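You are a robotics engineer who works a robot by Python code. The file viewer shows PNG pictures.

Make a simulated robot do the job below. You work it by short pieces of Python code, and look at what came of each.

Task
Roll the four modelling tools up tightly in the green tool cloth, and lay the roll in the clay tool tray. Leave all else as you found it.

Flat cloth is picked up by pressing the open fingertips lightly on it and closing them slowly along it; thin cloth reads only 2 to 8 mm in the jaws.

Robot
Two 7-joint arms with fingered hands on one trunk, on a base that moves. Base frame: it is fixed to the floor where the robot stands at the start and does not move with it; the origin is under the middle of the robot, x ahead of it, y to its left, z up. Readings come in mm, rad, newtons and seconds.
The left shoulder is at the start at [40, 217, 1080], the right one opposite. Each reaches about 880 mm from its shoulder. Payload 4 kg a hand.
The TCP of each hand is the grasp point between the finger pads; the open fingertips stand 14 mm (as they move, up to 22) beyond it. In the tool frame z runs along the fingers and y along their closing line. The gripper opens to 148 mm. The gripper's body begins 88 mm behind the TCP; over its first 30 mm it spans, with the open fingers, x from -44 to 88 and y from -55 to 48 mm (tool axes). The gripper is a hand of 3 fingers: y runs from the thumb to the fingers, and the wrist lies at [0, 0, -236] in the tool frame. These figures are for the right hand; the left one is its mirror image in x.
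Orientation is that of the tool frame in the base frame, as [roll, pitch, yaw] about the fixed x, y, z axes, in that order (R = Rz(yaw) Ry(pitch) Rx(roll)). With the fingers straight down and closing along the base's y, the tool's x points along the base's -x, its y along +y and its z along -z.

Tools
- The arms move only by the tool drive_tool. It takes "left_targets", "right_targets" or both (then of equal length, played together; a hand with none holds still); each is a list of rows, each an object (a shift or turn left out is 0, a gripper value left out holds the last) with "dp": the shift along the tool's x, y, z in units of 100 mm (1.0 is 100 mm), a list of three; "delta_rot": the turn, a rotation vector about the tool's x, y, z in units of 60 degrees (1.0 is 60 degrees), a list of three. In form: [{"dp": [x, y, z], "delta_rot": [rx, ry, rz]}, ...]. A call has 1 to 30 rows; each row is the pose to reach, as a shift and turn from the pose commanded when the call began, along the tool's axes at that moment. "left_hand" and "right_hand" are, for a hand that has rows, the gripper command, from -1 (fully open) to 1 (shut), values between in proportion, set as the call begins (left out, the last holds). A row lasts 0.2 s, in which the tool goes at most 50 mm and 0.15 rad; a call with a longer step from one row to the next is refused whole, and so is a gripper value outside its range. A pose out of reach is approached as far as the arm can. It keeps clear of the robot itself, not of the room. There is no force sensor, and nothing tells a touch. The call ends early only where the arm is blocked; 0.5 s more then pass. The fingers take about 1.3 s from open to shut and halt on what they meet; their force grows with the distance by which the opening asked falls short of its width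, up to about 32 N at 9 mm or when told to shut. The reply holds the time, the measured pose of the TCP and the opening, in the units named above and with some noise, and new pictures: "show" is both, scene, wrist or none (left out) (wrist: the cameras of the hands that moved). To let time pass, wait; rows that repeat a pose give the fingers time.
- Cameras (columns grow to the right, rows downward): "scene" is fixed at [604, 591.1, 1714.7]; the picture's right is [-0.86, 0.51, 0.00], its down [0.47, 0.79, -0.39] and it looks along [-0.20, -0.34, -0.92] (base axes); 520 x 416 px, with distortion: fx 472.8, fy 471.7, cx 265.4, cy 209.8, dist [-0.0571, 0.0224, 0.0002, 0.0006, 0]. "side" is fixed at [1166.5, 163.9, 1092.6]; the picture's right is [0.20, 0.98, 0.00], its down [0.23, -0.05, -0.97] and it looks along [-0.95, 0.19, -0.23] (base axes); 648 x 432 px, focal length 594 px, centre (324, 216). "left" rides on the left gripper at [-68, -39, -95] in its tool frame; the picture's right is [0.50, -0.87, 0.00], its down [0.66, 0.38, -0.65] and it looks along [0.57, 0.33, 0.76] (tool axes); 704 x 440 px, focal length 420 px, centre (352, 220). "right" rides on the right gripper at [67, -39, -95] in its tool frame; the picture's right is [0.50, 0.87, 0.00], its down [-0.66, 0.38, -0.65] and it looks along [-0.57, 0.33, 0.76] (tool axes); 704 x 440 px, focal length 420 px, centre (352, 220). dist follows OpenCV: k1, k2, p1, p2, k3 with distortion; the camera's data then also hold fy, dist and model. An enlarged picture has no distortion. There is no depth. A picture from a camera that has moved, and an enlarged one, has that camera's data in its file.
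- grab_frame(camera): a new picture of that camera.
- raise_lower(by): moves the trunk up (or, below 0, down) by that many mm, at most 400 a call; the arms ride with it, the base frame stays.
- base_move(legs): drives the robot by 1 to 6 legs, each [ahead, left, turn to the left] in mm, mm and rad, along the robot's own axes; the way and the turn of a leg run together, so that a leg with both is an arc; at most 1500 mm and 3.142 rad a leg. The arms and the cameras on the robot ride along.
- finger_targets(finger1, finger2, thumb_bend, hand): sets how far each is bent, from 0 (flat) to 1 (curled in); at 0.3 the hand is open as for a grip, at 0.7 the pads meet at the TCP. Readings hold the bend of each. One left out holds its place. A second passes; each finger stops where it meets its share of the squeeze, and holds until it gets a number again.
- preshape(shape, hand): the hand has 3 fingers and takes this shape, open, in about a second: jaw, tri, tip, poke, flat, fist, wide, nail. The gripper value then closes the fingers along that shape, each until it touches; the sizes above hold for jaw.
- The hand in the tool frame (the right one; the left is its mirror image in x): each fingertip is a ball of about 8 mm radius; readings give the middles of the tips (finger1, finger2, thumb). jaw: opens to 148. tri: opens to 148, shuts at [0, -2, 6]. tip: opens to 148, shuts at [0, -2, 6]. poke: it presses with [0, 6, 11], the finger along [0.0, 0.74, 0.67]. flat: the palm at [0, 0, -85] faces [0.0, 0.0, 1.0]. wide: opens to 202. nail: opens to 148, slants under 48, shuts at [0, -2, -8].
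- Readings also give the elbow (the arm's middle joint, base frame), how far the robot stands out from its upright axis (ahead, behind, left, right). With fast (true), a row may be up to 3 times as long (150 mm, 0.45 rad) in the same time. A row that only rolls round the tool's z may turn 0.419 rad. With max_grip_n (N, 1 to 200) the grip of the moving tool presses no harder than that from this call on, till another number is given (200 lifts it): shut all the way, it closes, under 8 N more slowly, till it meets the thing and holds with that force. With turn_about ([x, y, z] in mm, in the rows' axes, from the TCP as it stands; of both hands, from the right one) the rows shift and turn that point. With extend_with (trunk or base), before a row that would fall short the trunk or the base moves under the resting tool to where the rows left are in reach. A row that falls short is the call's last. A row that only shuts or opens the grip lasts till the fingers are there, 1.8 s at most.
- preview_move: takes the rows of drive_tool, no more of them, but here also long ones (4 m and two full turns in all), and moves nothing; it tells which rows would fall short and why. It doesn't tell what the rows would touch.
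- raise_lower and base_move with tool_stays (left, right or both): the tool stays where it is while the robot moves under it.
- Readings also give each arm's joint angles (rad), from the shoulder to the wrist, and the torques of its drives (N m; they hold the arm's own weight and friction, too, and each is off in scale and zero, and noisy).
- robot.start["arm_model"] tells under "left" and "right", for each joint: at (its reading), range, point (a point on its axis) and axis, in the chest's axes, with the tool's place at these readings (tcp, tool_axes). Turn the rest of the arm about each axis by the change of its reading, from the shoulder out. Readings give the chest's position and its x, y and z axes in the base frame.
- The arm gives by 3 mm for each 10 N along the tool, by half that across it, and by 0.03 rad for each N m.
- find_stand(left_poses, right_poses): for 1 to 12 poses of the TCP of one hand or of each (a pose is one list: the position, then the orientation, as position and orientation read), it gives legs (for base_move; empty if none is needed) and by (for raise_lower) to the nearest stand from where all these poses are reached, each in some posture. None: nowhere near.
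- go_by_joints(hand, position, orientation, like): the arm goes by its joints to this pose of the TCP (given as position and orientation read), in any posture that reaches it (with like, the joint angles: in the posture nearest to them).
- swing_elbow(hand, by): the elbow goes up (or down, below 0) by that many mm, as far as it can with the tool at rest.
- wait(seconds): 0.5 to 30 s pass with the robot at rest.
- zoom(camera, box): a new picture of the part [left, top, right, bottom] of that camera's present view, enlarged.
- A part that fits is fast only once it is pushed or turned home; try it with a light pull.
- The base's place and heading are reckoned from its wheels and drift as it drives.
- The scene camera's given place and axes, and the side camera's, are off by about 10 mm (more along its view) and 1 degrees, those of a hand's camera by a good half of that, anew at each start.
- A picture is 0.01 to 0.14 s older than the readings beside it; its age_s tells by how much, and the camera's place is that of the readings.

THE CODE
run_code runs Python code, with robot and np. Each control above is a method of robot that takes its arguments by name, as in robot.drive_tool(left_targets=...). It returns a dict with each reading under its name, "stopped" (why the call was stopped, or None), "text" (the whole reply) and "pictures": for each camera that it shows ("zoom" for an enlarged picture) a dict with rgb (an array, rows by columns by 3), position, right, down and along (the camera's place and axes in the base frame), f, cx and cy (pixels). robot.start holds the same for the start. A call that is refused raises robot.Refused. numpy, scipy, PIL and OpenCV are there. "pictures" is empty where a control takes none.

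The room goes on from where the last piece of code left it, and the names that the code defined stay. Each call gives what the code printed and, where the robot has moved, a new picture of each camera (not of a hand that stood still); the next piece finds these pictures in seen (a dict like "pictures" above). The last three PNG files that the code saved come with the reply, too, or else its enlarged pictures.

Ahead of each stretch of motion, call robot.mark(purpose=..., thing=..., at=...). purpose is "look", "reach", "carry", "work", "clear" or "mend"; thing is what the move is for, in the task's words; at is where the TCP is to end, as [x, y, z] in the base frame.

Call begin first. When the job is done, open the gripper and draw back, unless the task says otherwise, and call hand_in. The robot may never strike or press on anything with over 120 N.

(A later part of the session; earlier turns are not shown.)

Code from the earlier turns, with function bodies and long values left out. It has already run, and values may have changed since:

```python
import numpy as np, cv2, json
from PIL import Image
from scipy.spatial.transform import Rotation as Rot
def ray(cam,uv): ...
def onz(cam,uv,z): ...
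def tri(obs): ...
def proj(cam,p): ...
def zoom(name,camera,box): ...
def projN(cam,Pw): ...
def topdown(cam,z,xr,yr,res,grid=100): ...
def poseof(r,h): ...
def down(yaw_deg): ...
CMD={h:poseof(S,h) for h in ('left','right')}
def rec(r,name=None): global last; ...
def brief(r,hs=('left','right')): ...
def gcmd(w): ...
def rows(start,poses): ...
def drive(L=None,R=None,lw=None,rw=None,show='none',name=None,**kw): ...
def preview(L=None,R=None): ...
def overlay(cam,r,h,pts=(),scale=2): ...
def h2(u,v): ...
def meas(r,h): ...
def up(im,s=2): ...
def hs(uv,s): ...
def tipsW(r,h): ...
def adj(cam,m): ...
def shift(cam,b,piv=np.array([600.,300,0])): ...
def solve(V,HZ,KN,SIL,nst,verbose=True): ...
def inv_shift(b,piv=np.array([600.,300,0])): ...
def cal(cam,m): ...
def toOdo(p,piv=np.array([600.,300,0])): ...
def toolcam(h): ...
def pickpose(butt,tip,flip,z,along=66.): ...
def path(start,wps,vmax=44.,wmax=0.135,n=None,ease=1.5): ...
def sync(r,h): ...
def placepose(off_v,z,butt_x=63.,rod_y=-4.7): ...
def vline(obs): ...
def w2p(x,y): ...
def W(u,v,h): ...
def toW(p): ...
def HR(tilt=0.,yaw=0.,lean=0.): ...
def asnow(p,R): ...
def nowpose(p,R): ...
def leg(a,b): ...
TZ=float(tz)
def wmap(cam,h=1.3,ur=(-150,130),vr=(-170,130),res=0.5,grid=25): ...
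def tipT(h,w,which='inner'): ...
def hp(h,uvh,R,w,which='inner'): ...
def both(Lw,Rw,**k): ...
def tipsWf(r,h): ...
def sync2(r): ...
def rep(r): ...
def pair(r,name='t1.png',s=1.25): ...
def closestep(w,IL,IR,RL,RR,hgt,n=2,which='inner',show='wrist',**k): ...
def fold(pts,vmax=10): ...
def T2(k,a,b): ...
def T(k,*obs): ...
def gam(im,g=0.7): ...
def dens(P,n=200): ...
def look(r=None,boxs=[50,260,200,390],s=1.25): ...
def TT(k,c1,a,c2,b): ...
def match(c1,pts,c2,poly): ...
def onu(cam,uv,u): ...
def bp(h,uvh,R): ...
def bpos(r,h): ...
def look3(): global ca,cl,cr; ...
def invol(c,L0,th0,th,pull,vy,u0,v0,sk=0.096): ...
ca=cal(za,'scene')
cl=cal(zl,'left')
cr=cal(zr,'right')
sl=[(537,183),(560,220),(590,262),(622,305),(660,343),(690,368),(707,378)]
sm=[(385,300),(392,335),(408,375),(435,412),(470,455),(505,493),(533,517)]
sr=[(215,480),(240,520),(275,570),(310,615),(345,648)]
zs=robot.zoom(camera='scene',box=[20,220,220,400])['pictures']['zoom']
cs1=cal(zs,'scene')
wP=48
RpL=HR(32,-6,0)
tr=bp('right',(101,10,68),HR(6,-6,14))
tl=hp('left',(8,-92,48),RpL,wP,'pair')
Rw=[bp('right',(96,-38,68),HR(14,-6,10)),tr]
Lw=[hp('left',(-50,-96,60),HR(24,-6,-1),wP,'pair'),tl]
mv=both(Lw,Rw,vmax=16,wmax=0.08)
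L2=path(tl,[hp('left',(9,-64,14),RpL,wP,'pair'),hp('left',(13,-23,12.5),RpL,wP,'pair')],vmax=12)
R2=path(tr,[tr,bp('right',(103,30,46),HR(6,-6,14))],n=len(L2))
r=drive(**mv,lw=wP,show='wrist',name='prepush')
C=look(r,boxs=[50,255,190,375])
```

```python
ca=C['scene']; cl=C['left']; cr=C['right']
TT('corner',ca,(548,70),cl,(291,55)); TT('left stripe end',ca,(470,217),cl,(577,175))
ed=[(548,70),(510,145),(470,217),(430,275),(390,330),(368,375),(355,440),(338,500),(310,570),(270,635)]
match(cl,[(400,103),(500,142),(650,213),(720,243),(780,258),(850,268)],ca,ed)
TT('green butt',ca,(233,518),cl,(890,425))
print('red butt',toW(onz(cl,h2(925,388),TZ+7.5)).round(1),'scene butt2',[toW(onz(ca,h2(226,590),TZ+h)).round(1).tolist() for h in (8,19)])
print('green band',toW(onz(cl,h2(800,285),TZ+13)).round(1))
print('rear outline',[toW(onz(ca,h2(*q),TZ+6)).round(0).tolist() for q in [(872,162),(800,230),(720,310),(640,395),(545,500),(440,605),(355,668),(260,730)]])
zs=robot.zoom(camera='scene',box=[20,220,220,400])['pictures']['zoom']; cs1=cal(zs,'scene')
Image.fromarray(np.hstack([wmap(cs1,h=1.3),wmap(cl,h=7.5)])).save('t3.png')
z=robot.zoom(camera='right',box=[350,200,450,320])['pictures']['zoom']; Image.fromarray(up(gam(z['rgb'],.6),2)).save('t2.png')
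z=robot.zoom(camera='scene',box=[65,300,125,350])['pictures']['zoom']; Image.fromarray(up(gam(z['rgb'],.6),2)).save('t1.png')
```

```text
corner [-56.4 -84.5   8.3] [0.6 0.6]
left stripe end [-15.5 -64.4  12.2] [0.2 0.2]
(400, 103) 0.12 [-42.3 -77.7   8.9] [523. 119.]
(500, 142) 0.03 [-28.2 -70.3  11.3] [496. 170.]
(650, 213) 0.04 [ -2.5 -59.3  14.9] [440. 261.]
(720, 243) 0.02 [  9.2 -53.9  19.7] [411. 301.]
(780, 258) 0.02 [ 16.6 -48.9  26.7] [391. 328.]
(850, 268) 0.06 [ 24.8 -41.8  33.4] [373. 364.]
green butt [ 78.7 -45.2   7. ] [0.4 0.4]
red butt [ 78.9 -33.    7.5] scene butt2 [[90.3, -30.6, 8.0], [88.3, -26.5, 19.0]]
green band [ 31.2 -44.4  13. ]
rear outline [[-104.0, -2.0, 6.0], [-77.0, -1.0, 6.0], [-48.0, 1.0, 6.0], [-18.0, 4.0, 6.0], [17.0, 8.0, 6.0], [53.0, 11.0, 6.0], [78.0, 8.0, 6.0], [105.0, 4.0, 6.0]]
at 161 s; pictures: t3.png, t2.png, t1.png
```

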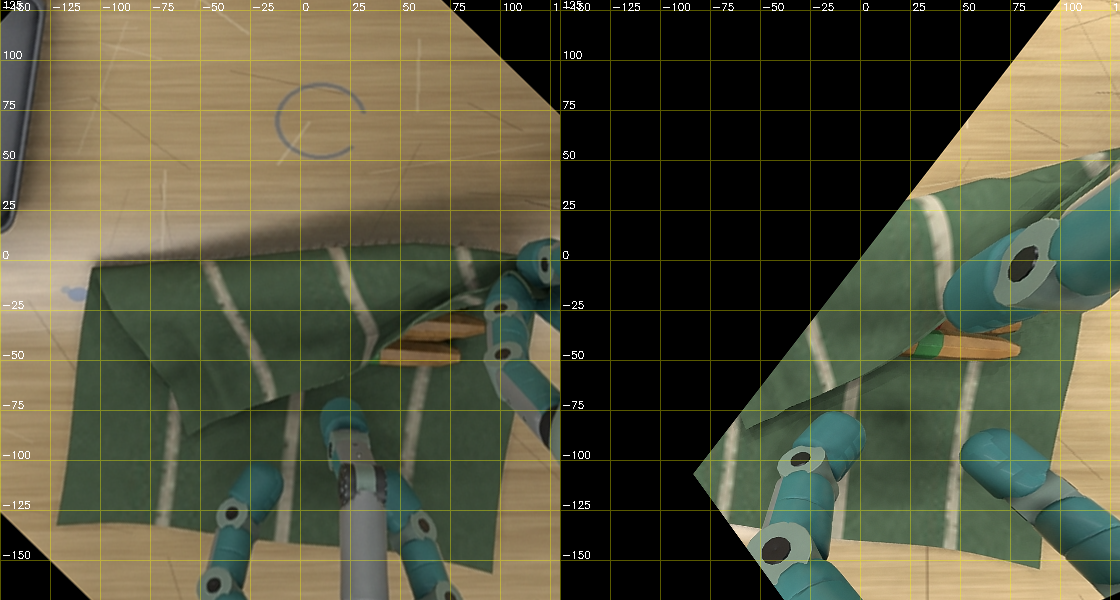

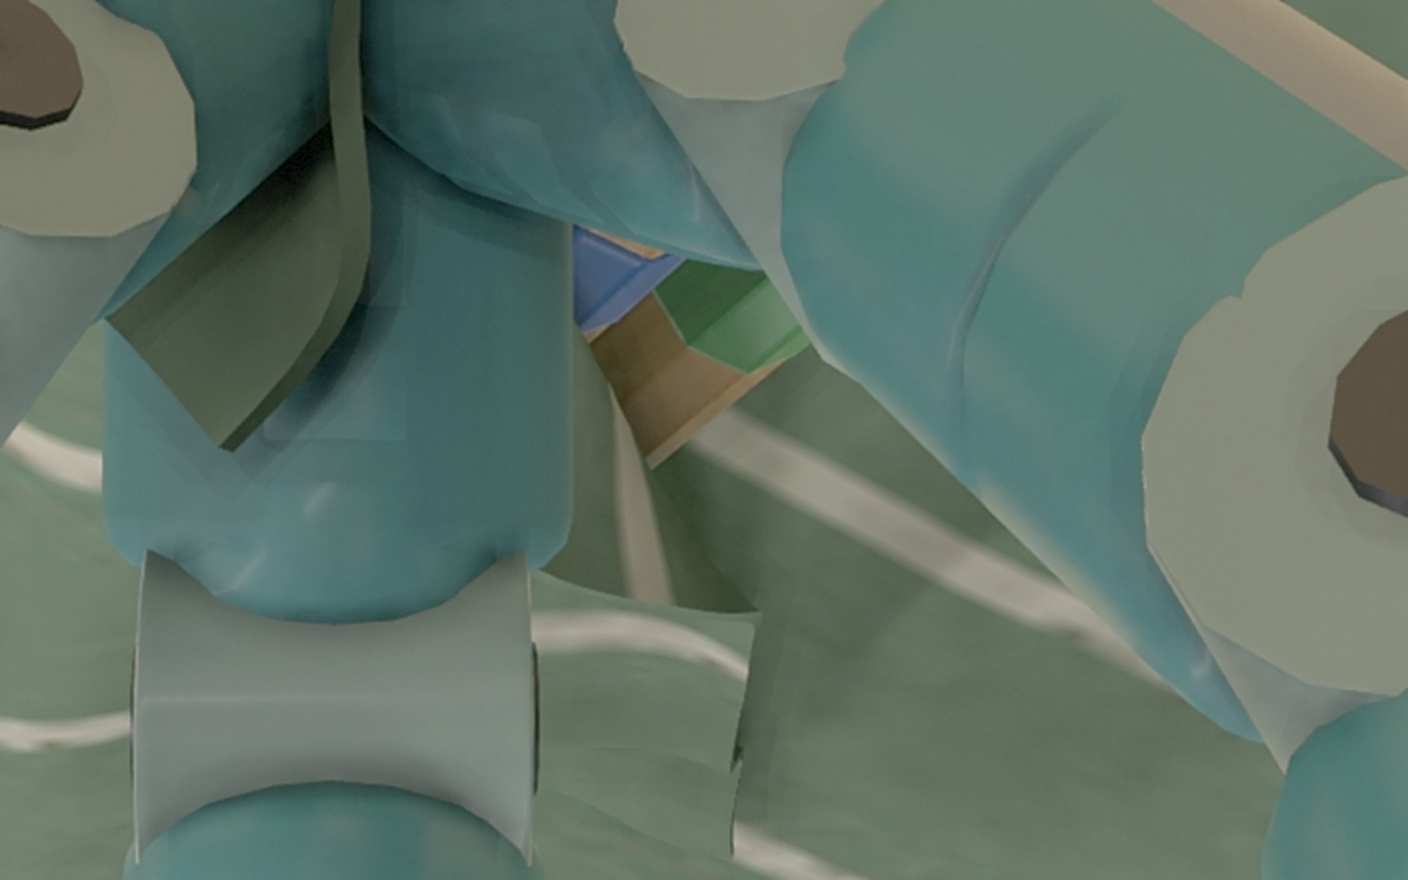

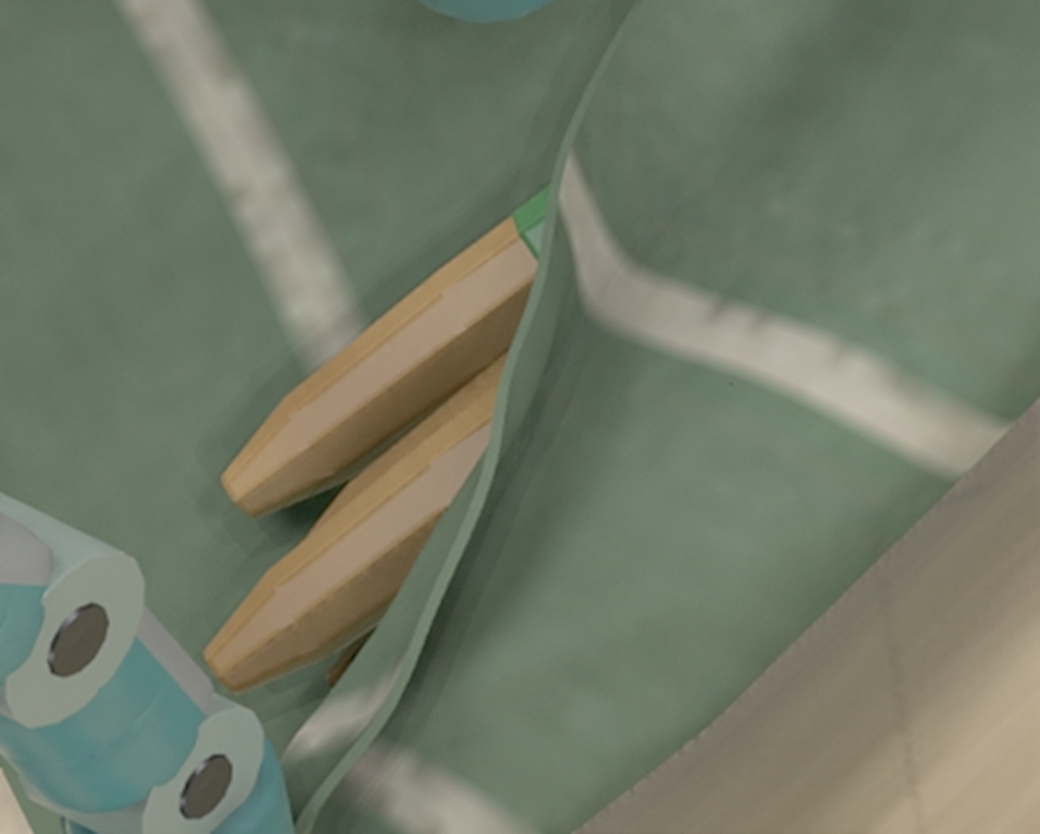

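```python
wP=52; RpL=HR(35,-6,-2.5)
tl=hp('left',(28.5,-43,12.3),RpL,wP,'pair')
Lw=[hp('left',(22,-82,19),RpL,wP,'pair'),hp('left',(26,-68,12.5),RpL,wP,'pair')+(10,),tl+(6,)]
L1=path(CMD['left'],Lw,vmax=14,ease=1.2)
tr=bp('right',(102,14,62),HR(6,-6,14))
R1=path(CMD['right'],[tr],n=len(L1))
for p,R in L1: print([toW(p+R.apply(tipT('left',wP,k))).round(0).tolist() for k in('inner','outer','thumb')])
L2=path(tl,[hp('left',(30.5,-24.8,12.3),RpL,wP,'pair')],vmax=6); R2=path(tr,[bp('right',(102,20,50),HR(6,-6,14))],n=len(L2))
pv=preview(L=L1+L2,R=R1+R2)
if 'every row is in reach' in pv['text']:
    robot.mark(purpose='mend',thing='modelling tools',at=[float(x) for x in tl[0]])
    r=drive(L=L1,R=R1,lw=wP,show='wrist',name='push2a')
    print(r['stopped'],tipsWf(r,'left').round(1),bpos(r,'right'),r['left_grip_width'],r['right_fingertips'])
    C=look(r,boxs=[50,255,190,375])
    Image.fromarray(up(gam(r['pictures']['left']['rgb']),2)).save('t3.png')
```

```text
[[40.0, -95.0, 41.0], [-19.0, -90.0, 44.0], [15.0, -50.0, 70.0]]
[[45.0, -93.0, 30.0], [-13.0, -87.0, 32.0], [21.0, -48.0, 59.0]]
[[51.0, -86.0, 20.0], [-8.0, -81.0, 21.0], [26.0, -42.0, 50.0]]
[[53.0, -78.0, 14.0], [-5.0, -73.0, 15.0], [28.0, -34.0, 44.0]]
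[[55.0, -70.0, 12.0], [-3.0, -65.0, 13.0], [30.0, -26.0, 42.0]]
[[56.0, -64.0, 12.0], [-2.0, -59.0, 13.0], [31.0, -20.0, 42.0]]
[[57.0, -59.0, 12.0], [-2.0, -54.0, 13.0], [32.0, -15.0, 42.0]]
[[58.0, -53.0, 12.0], [-1.0, -48.0, 13.0], [32.0, -9.0, 42.0]]
[[58.0, -48.0, 12.0], [-1.0, -43.0, 13.0], [33.0, -4.0, 42.0]]
[[58.0, -46.0, 12.0], [-1.0, -40.0, 13.0], [33.0, -1.0, 42.0]]
every row is in reach
left fingertips at the last pose, as now bent (base frame): [[733.0, 316.0, 862.0], [788.0, 323.0, 861.0], [756.0, 358.0, 889.0]]
right fingertips at the last pose, as now bent (base frame): [[828.0, 374.0, 896.0], [815.0, 374.0, 900.0], [820.0, 385.0, 899.0]]
None [[ -1.8 -41.2  13. ]
 [ 56.4 -46.   11.7]
 [ 32.8  -1.5  41.4]] [102.6  15.1  60.8] 52.0 [[6.3, 6.3, 6.8], [-7.2, 5.3, 7.7], [0.5, -6.1, 7.6]]
at 164 s; pictures: scene, right, left, side, t1.png, t2.png, t3.png
```

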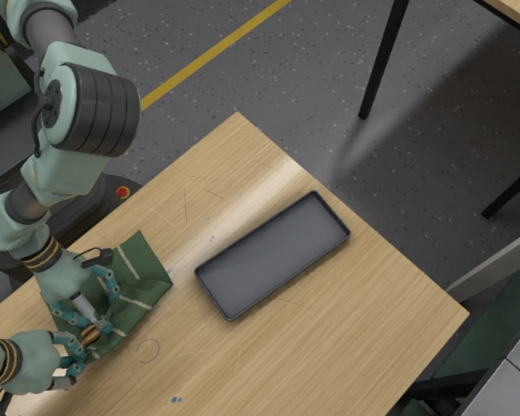

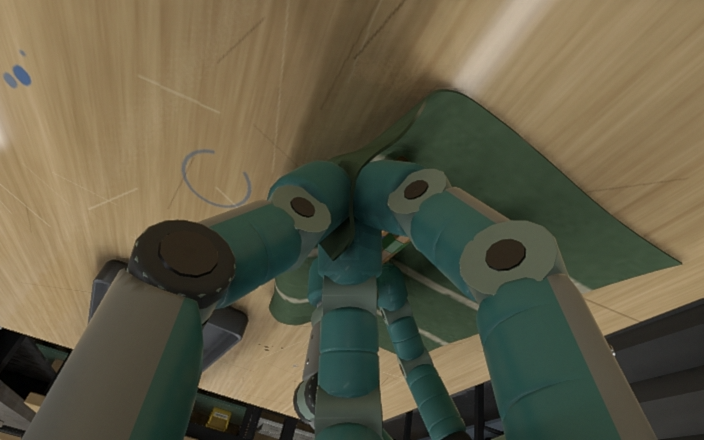

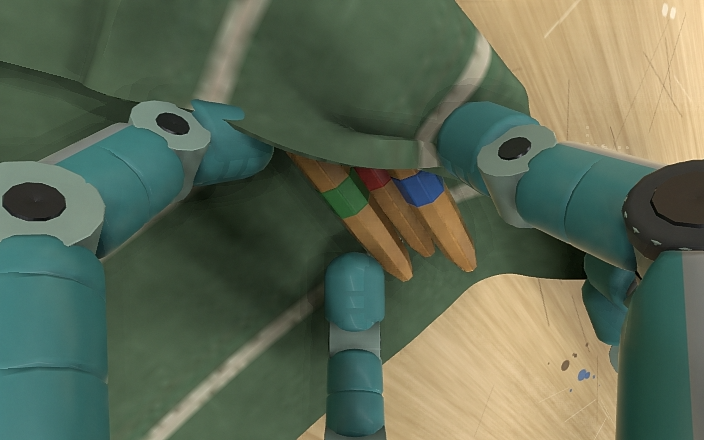

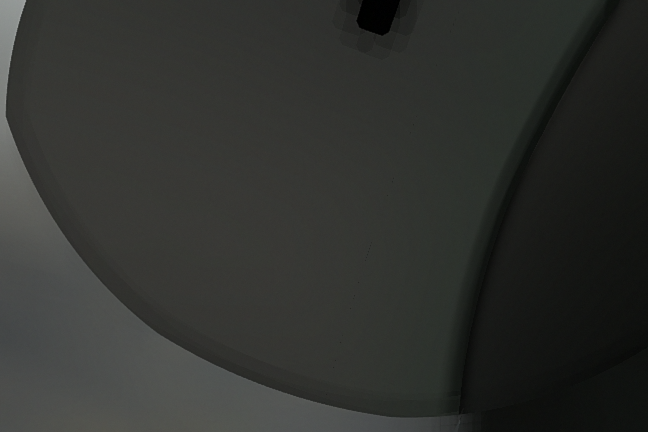

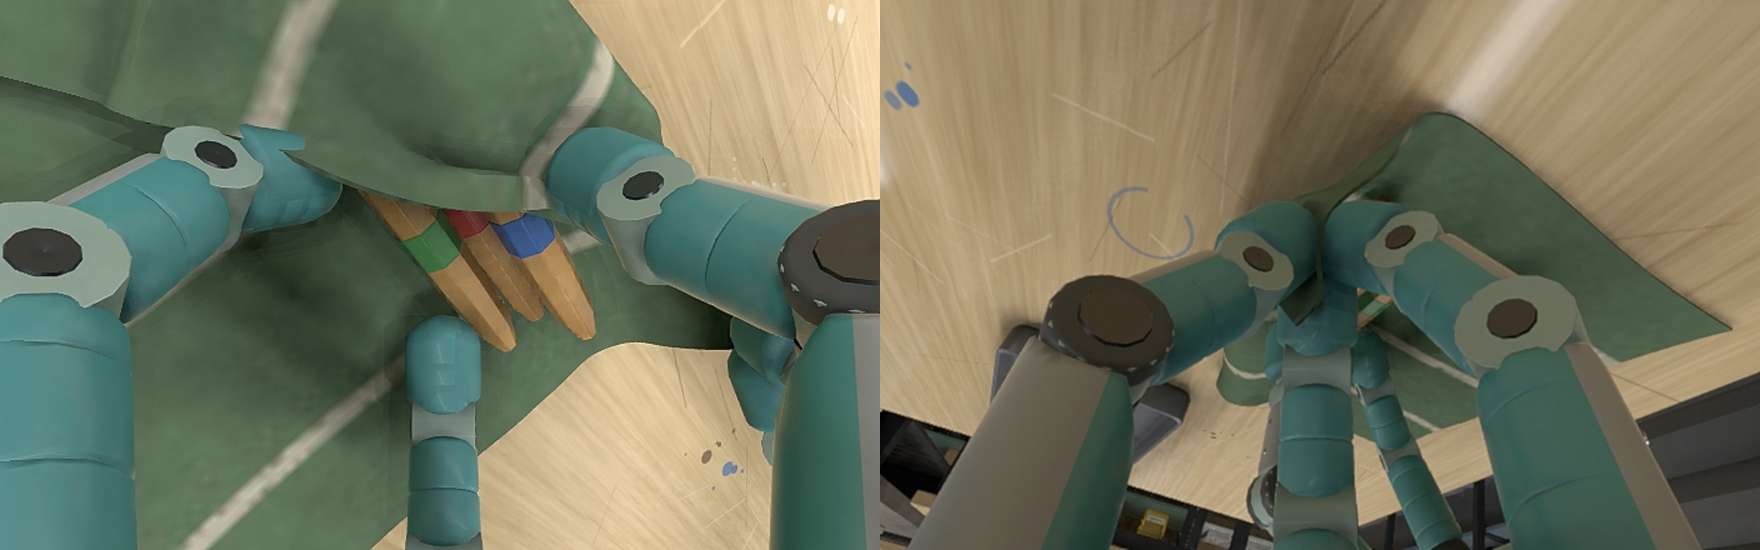

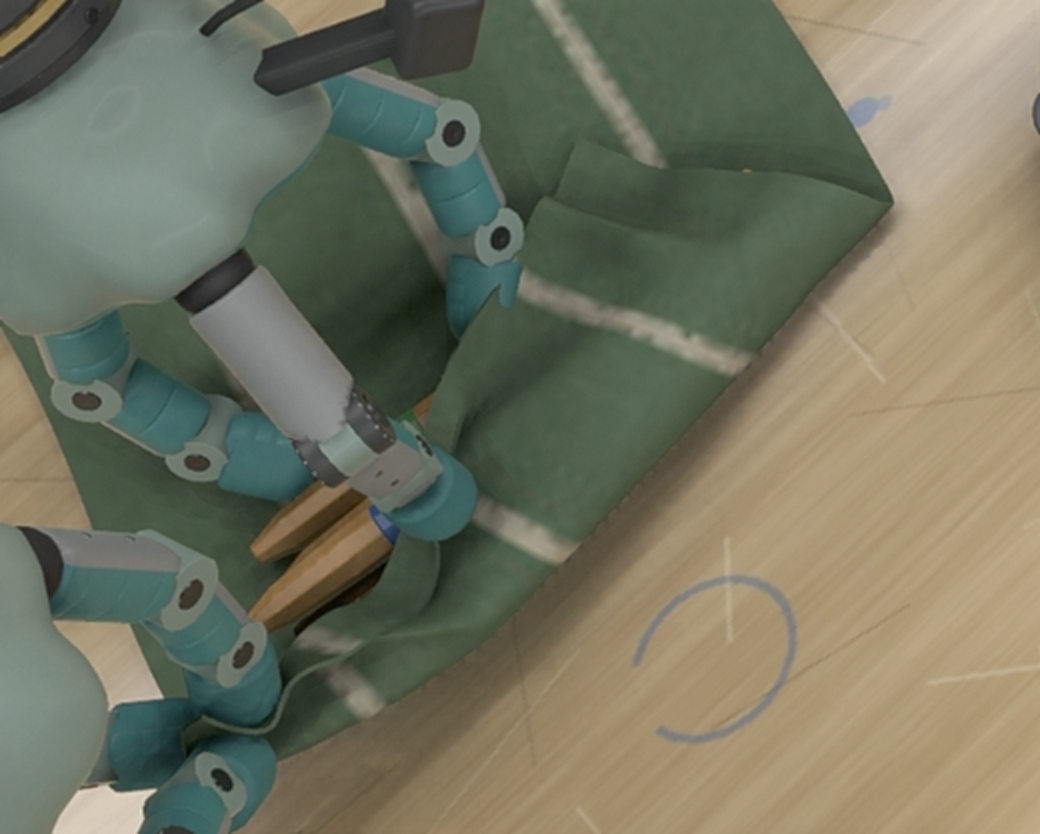

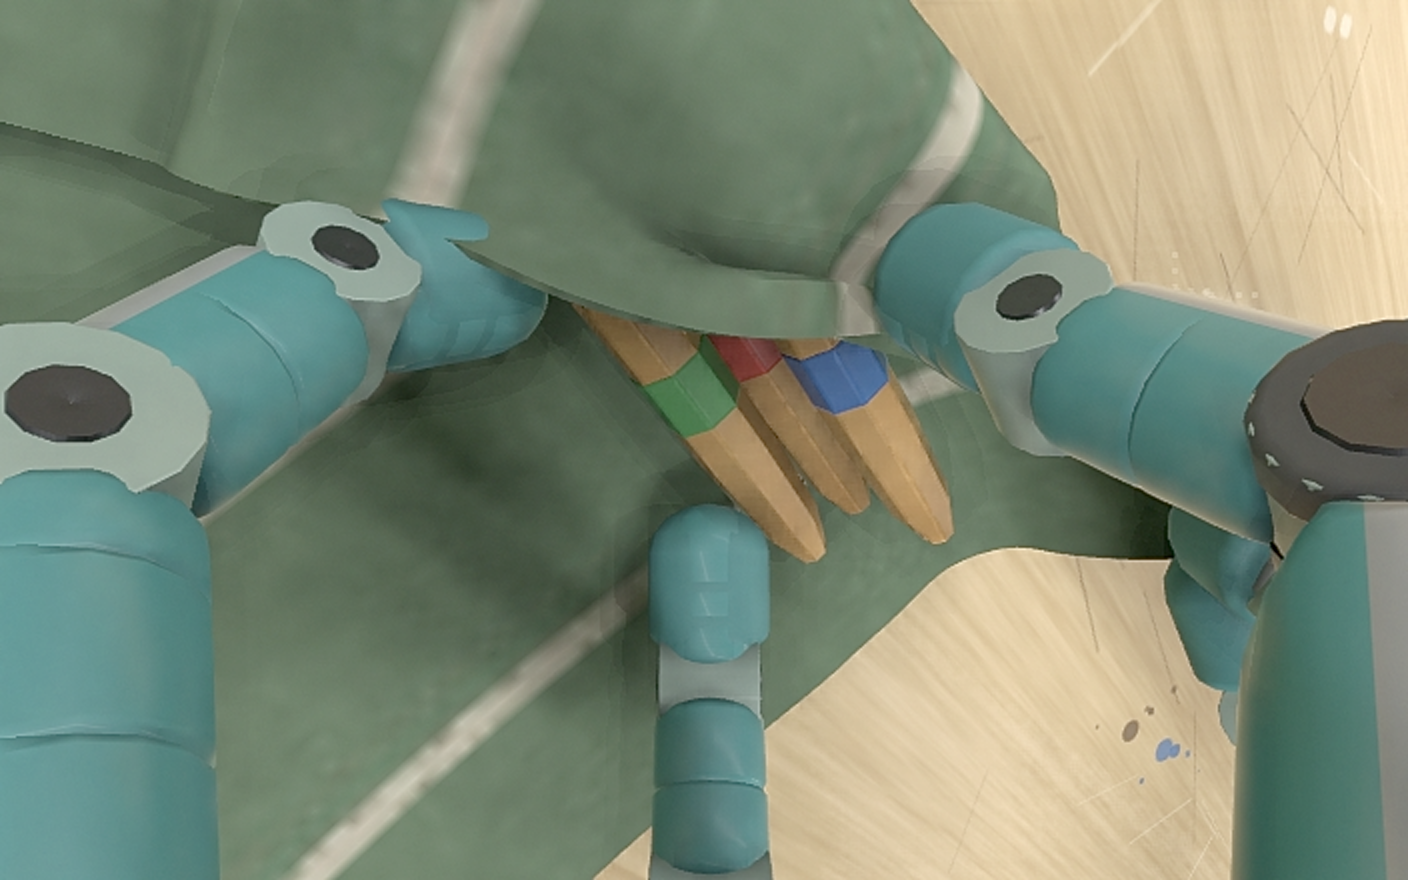

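```python
ca=C['scene']; cl=C['left']; cr=C['right']
TT('green butt',ca,(258,555),cl,(813,553))
for nm,q,h in [('green left',(612,315),11),('green band',(690,395),12.5),('red butt',(853,505),7.5),('blue butt',(938,535),19),('blue band',(838,378),24)]: print(nm,toW(onz(cl,h2(*q),TZ+h)).round(1))
print('green tip glimpse',toW(onz(ca,h2(747,171),TZ+8)).round(1))
zs=robot.zoom(camera='scene',box=[20,220,220,400])['pictures']['zoom']; cs2=cal(zs,'scene')
Image.fromarray(np.hstack([wmap(cs1,h=1.3),wmap(cs2,h=1.3),wmap(cl,h=7.5)])).save('t3.png')
```

```text
green butt [ 79.2 -32.2   7.9] [0.1 0.1]
green left [ 14.7 -29.9  11. ]
green band [ 32.6 -29.7  12.5]
red butt [ 79.5 -20.2   7.5]
blue butt [ 89.9 -14.3  19. ]
blue band [ 43.  -13.2  24. ]
green tip glimpse [-77.4 -23.6   8. ]
at 164 s; pictures: t3.png
```

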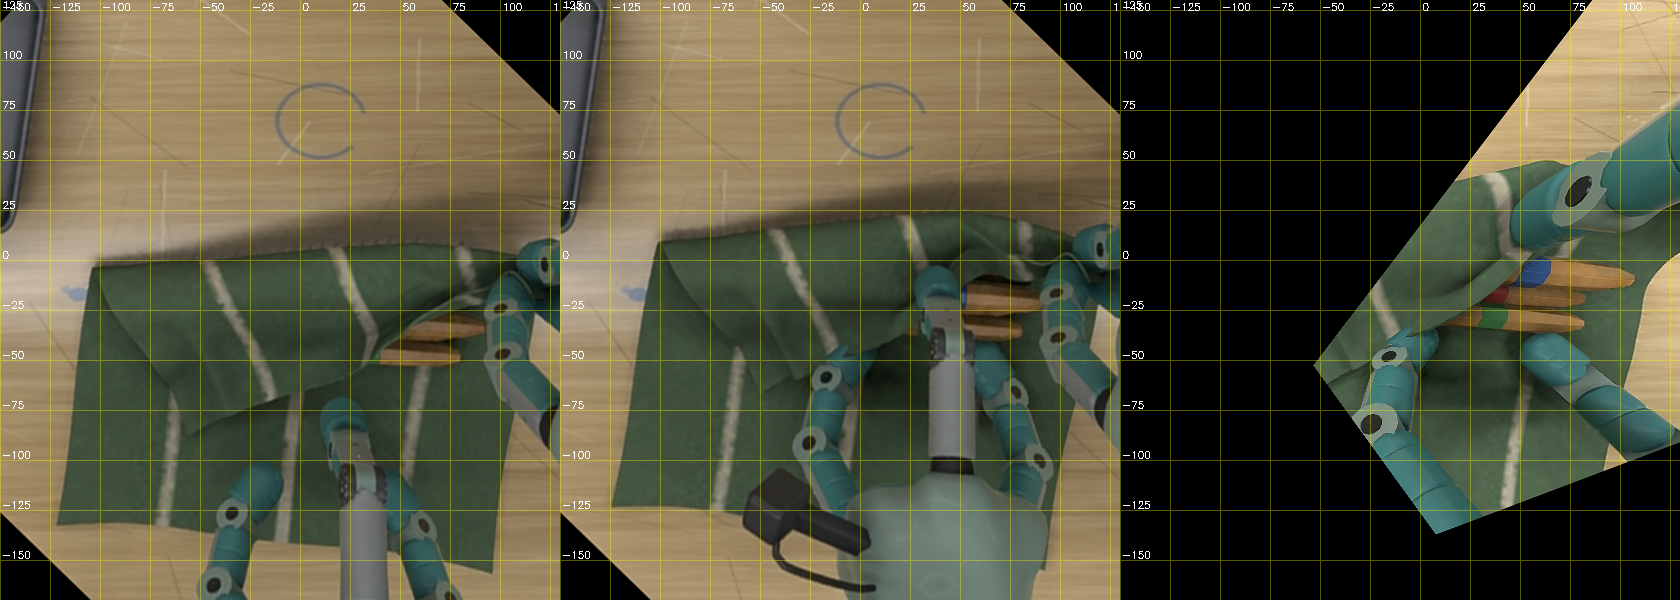

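```python
def spread(anchor,w,yaw,ph):
    r_=w/2+8; t=np.degrees(np.arcsin((ph-anchor[2])/(1.5*r_)))
    R=Rot.from_rotvec(np.array([0,0,np.radians(yaw)]))*HR(t,60,0)
    return hp('left',anchor,R,w,'outer')
def tipsC(pose,w,h='left'): return [toW(pose[0]+pose[1].apply(tipT(h,w,k))).round(1).tolist() for k in('inner','outer','thumb')]
A0=(13.8,-76.5,8.3)
La=path(CMD['left'],[hp('left',(27,-58,13),RpL,wP,'pair')],vmax=10,ease=0.8)
w1=24
Lb=path(La[-1],[hp('left',(22,-84,26),HR(30,6,-1),w1,'pair'),(spread((12,-96,24),w1,-8,30)[0],HR(16,36,0)),spread((12.6,-86,13),w1,-8,16),spread((13.6,-78,11.5),w1,-8,13.5)+(6,),spread(A0,w1,-8,12.3)+(3,)],vmax=20,ease=1.2)
for P in Lb: print(tipsC(P,w1))
Lc=[spread(A0,w,-8,12.3) for w in (36,48,61)]
for P,w in zip(Lc,(36,48,61)): print('open',tipsC(P,w))
pv=preview(L=La+Lb+Lc)
print(r['left_joint angles'],[j['range'] for j in robot.start['arm_model']['left']['joints']] if 'joints' in robot.start['arm_model']['left'] else robot.start['arm_model']['left'])
```

```text
[[43.4, -61.2, 19.3], [8.8, -59.4, 19.3], [27.4, -35.5, 36.1]]
[[40.0, -78.5, 25.3], [5.4, -79.7, 23.8], [21.1, -53.6, 40.3]]
[[39.1, -81.7, 27.7], [5.0, -86.9, 24.6], [16.9, -58.3, 40.2]]
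[[38.3, -80.0, 28.4], [5.2, -89.1, 24.3], [13.0, -58.6, 38.6]]
[[36.9, -77.9, 28.8], [5.2, -91.0, 23.9], [8.9, -59.0, 36.6]]
[[35.4, -75.7, 28.9], [5.6, -92.6, 23.4], [5.1, -59.8, 34.4]]
[[34.2, -73.5, 28.3], [6.8, -93.9, 22.8], [2.2, -60.8, 31.7]]
[[33.8, -68.9, 23.6], [9.0, -92.6, 19.1], [0.5, -59.6, 25.3]]
[[33.9, -61.0, 17.2], [11.9, -87.6, 13.9], [-0.3, -55.4, 17.5]]
[[34.4, -54.5, 14.7], [13.1, -81.7, 12.2], [0.1, -49.7, 14.7]]
[[35.0, -50.1, 13.0], [13.7, -77.3, 10.3], [0.7, -45.3, 13.0]]
[[35.1, -49.5, 12.3], [13.8, -76.5, 8.3], [0.8, -44.6, 12.3]]
open [[41.5, -41.2, 12.3], [13.8, -76.5, 8.3], [-3.1, -35.0, 12.3]]
open [[47.9, -33.0, 12.3], [13.8, -76.5, 8.3], [-7.0, -25.3, 12.3]]
open [[54.8, -24.1, 12.3], [13.8, -76.5, 8.3], [-11.2, -14.8, 12.3]]
every row is in reach
left fingertips at the last pose, as now bent (base frame): [[755.0, 268.0, 858.0], [780.0, 321.0, 861.0], [722.0, 317.0, 861.0]]
[1.899, -0.117, -2.299, 2.15, -2.646, 1.401, 2.044] {'at': [1.83713, 1.29434, -1.38998, 1.63241, -2.58187, 2.6611, -2.31954], 'range': [[-1.15192, 2.96706], [-0.40143, 2.56563], [-2.56563, 2.56563], [0.03491, 2.51327], [-2.86234, 2.86234], [-2.86234, 2.86234], [-3.00197, 3.00197]], 'point': [[35.7, 143.8, 1.3], [35.7, 214.0, 1.5], [64.5, 319.3, 9.7], [157.7, 557.1, 41.7], [242.4, 556.3, 82.1], [402.3, 494.3, 161.4], [402.7, 494.6, 106.4]], 'axis': [[0.0, -1.0, -0.0024], [-0.2671, -0.0023, 0.9637], [-0.2631, -0.9618, -0.0752], [0.4294, -0.0469, -0.9019], [-0.8461, 0.3282, -0.4199], [-0.5931, 0.6324, 0.4983], [-0.0077, -0.0043, 1.0]], 'slides': [False, False, False, False, False, False, False], 'tcp': [404.1, 495.3, -74.2], 'tool_axes': [[-1.0, 0.0003, -0.0077], [0.0002, 1.0, 0.0043], [0.0077, 0.0043, -1.0]]}
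at 164 s; pictures: scene, side
```

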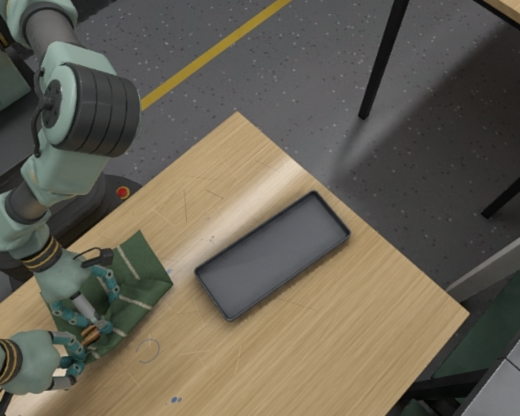

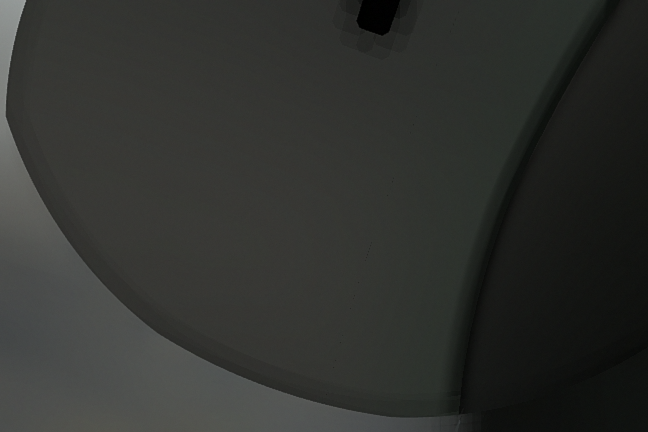

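```python
La=path(CMD['left'],[hp('left',(27,-61,15),RpL,wP,'pair')],vmax=12,ease=0.8)
Lb=path(La[-1],[hp('left',(22,-86,27),HR(30,6,-1),w1,'pair'),(spread((12,-98,24),w1,-8,30)[0],HR(16,36,0)),spread((12.6,-88,13.5),w1,-8,16.5),spread((13.6,-79,11.8),w1,-8,14.5)+(7,)],vmax=20,ease=1.2)
robot.mark(purpose='mend',thing='modelling tools',at=[float(x) for x in Lb[-1][0]])
r=drive(L=La)
r=drive(L=Lb,lw=w1,show='wrist',name='prespread')
print(r['stopped'],tipsWf(r,'left').round(1),tipsC(CMD['left'],w1),r['left_grip_width'],r['left_fingertips'])
C=look(r,boxs=[50,255,190,375])
Image.fromarray(up(gam(r['pictures']['left']['rgb']),2)).save('t3.png')
```

```text
None [[ 13.1 -81.4  10.3]
 [ 33.4 -54.   13.4]
 [ -0.4 -49.5  13.1]] [[34.9, -51.8, 14.5], [13.6, -79.0, 11.8], [0.6, -47.0, 14.5]] 22.9 [[-17.3, 10.4, 6.4], [16.9, 9.6, 6.0], [-0.3, -19.9, 6.3]]
at 167 s; pictures: scene, left, side, t1.png, t2.png, t3.png
```

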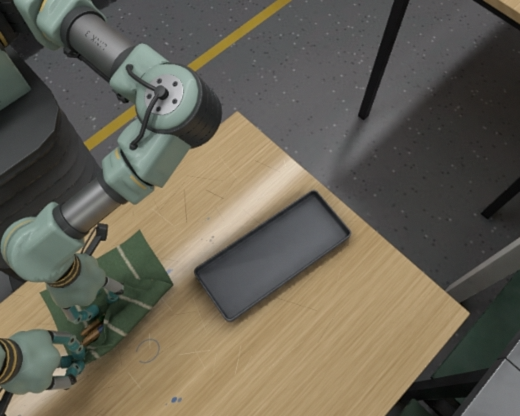

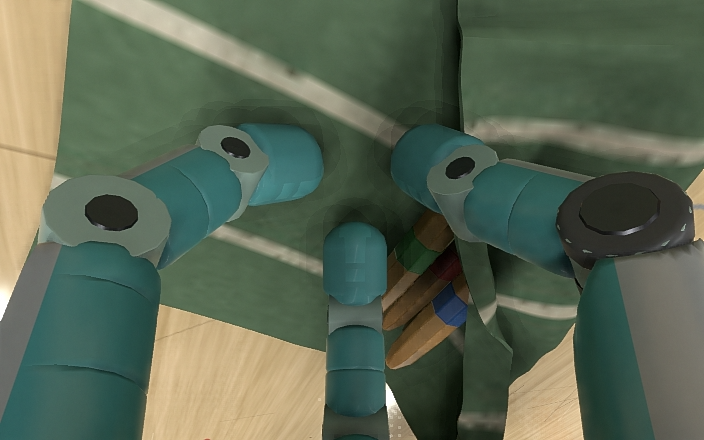

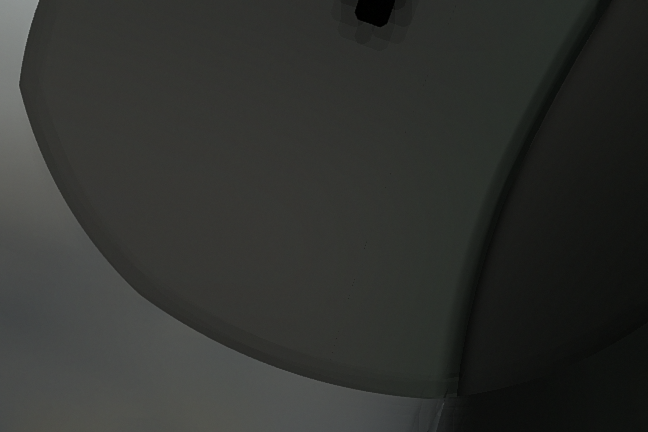

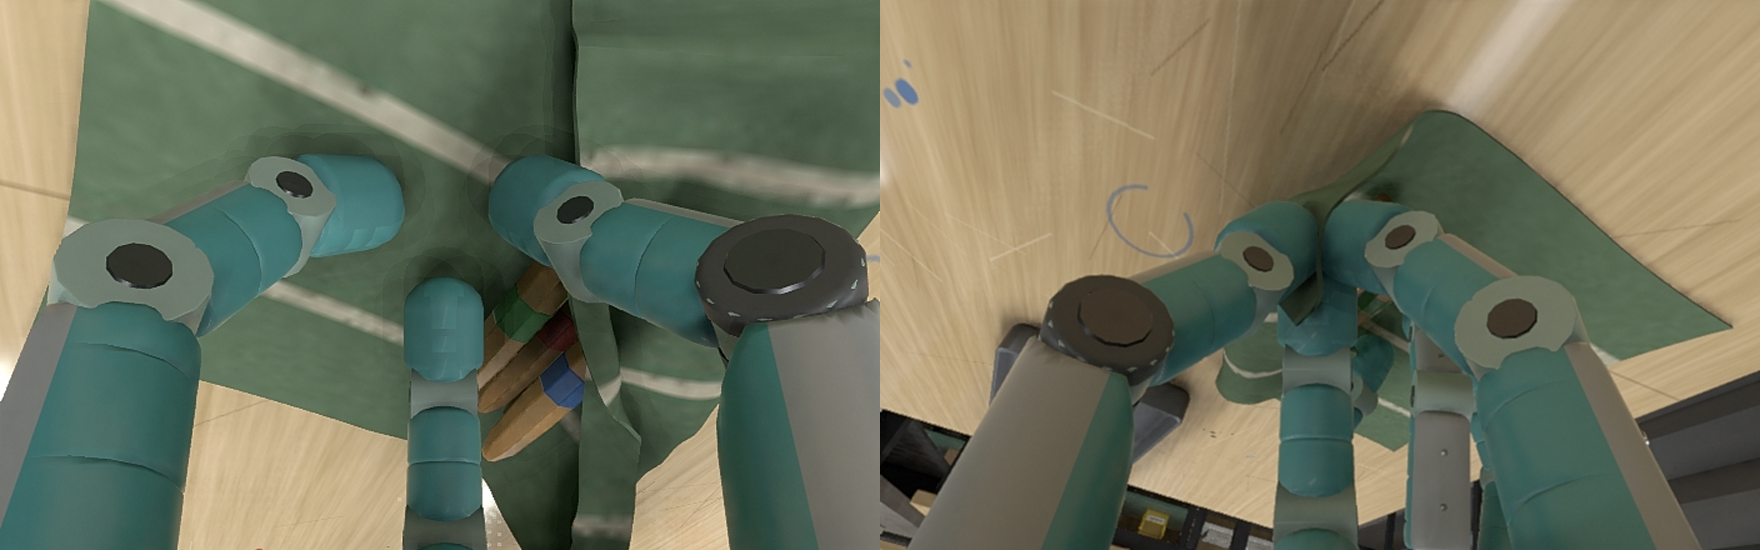

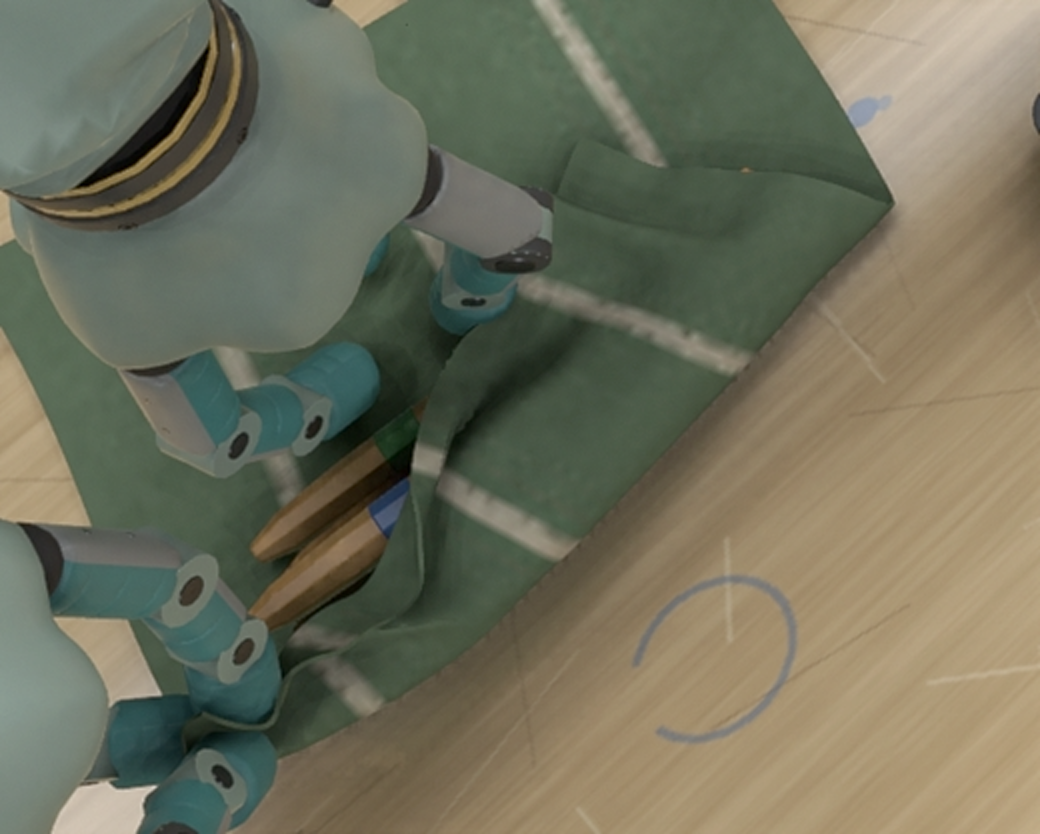

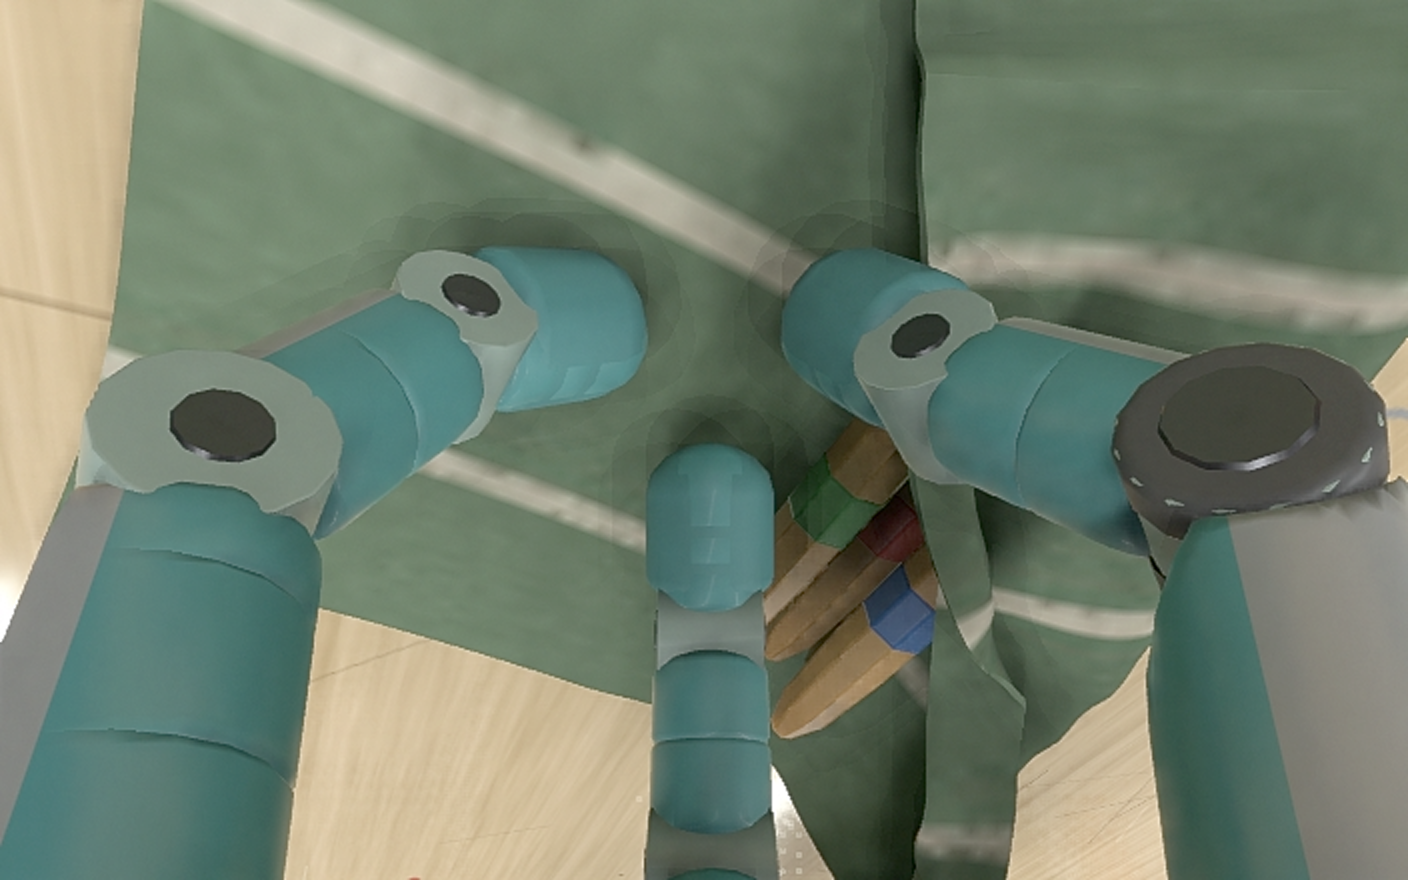

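```python
A1=(13.6,-78.5,9.5)
r=drive(L=[spread(A1,w1,-8,13.6)])
print(tipsWf(r,'left').round(1),r['left_fingertips'],r['left_joint torques'])
w2=45
tr=bp('right',(102,17,56),HR(6,-6,14))
r=drive(L=[spread(A1,40,-8,13.6),spread(A1,w2,-8,13.6)],R=path(CMD['right'],[tr],n=2),lw=w2,show='wrist',name='spread1')
print(r['stopped'],tipsWf(r,'left').round(1),tipsC(CMD['left'],w2),r['left_grip_width'],r['left_fingertips'],r['left_joint torques'])
C=look(r,boxs=[50,255,190,375])
zs=robot.zoom(camera='scene',box=[20,220,220,400])['pictures']['zoom']; cs3=cal(zs,'scene')
Image.fromarray(np.hstack([wmap(cs2,h=1.3),wmap(cs3,h=1.3),wmap(C['left'],h=7.5)])).save('t3.png')
```

```text
[[ 13.6 -81.7  10. ]
 [ 34.8 -55.7  13.8]
 [  1.  -51.   13.5]] [[-16.9, 9.0, 6.0], [16.9, 9.6, 6.0], [-0.3, -19.9, 6.3]] [16.4, -0.26, 4.63, 0.14, -0.31, 0.1, 0.0]
None [[ 12.7 -81.9   9.7]
 [ 40.1 -42.7  13.7]
 [ -3.9 -35.3  12.8]] [[46.1, -37.1, 13.6], [13.6, -78.5, 9.5], [-6.2, -29.7, 13.6]] 43.5 [[-27.0, 15.6, 4.7], [20.9, 13.0, 4.3], [-0.4, -26.2, 5.3]] [16.43, -0.53, 5.03, -0.21, -0.12, 0.06, -0.08]
at 170 s; pictures: scene, right, left, side, t1.png, t2.png, t3.png
```

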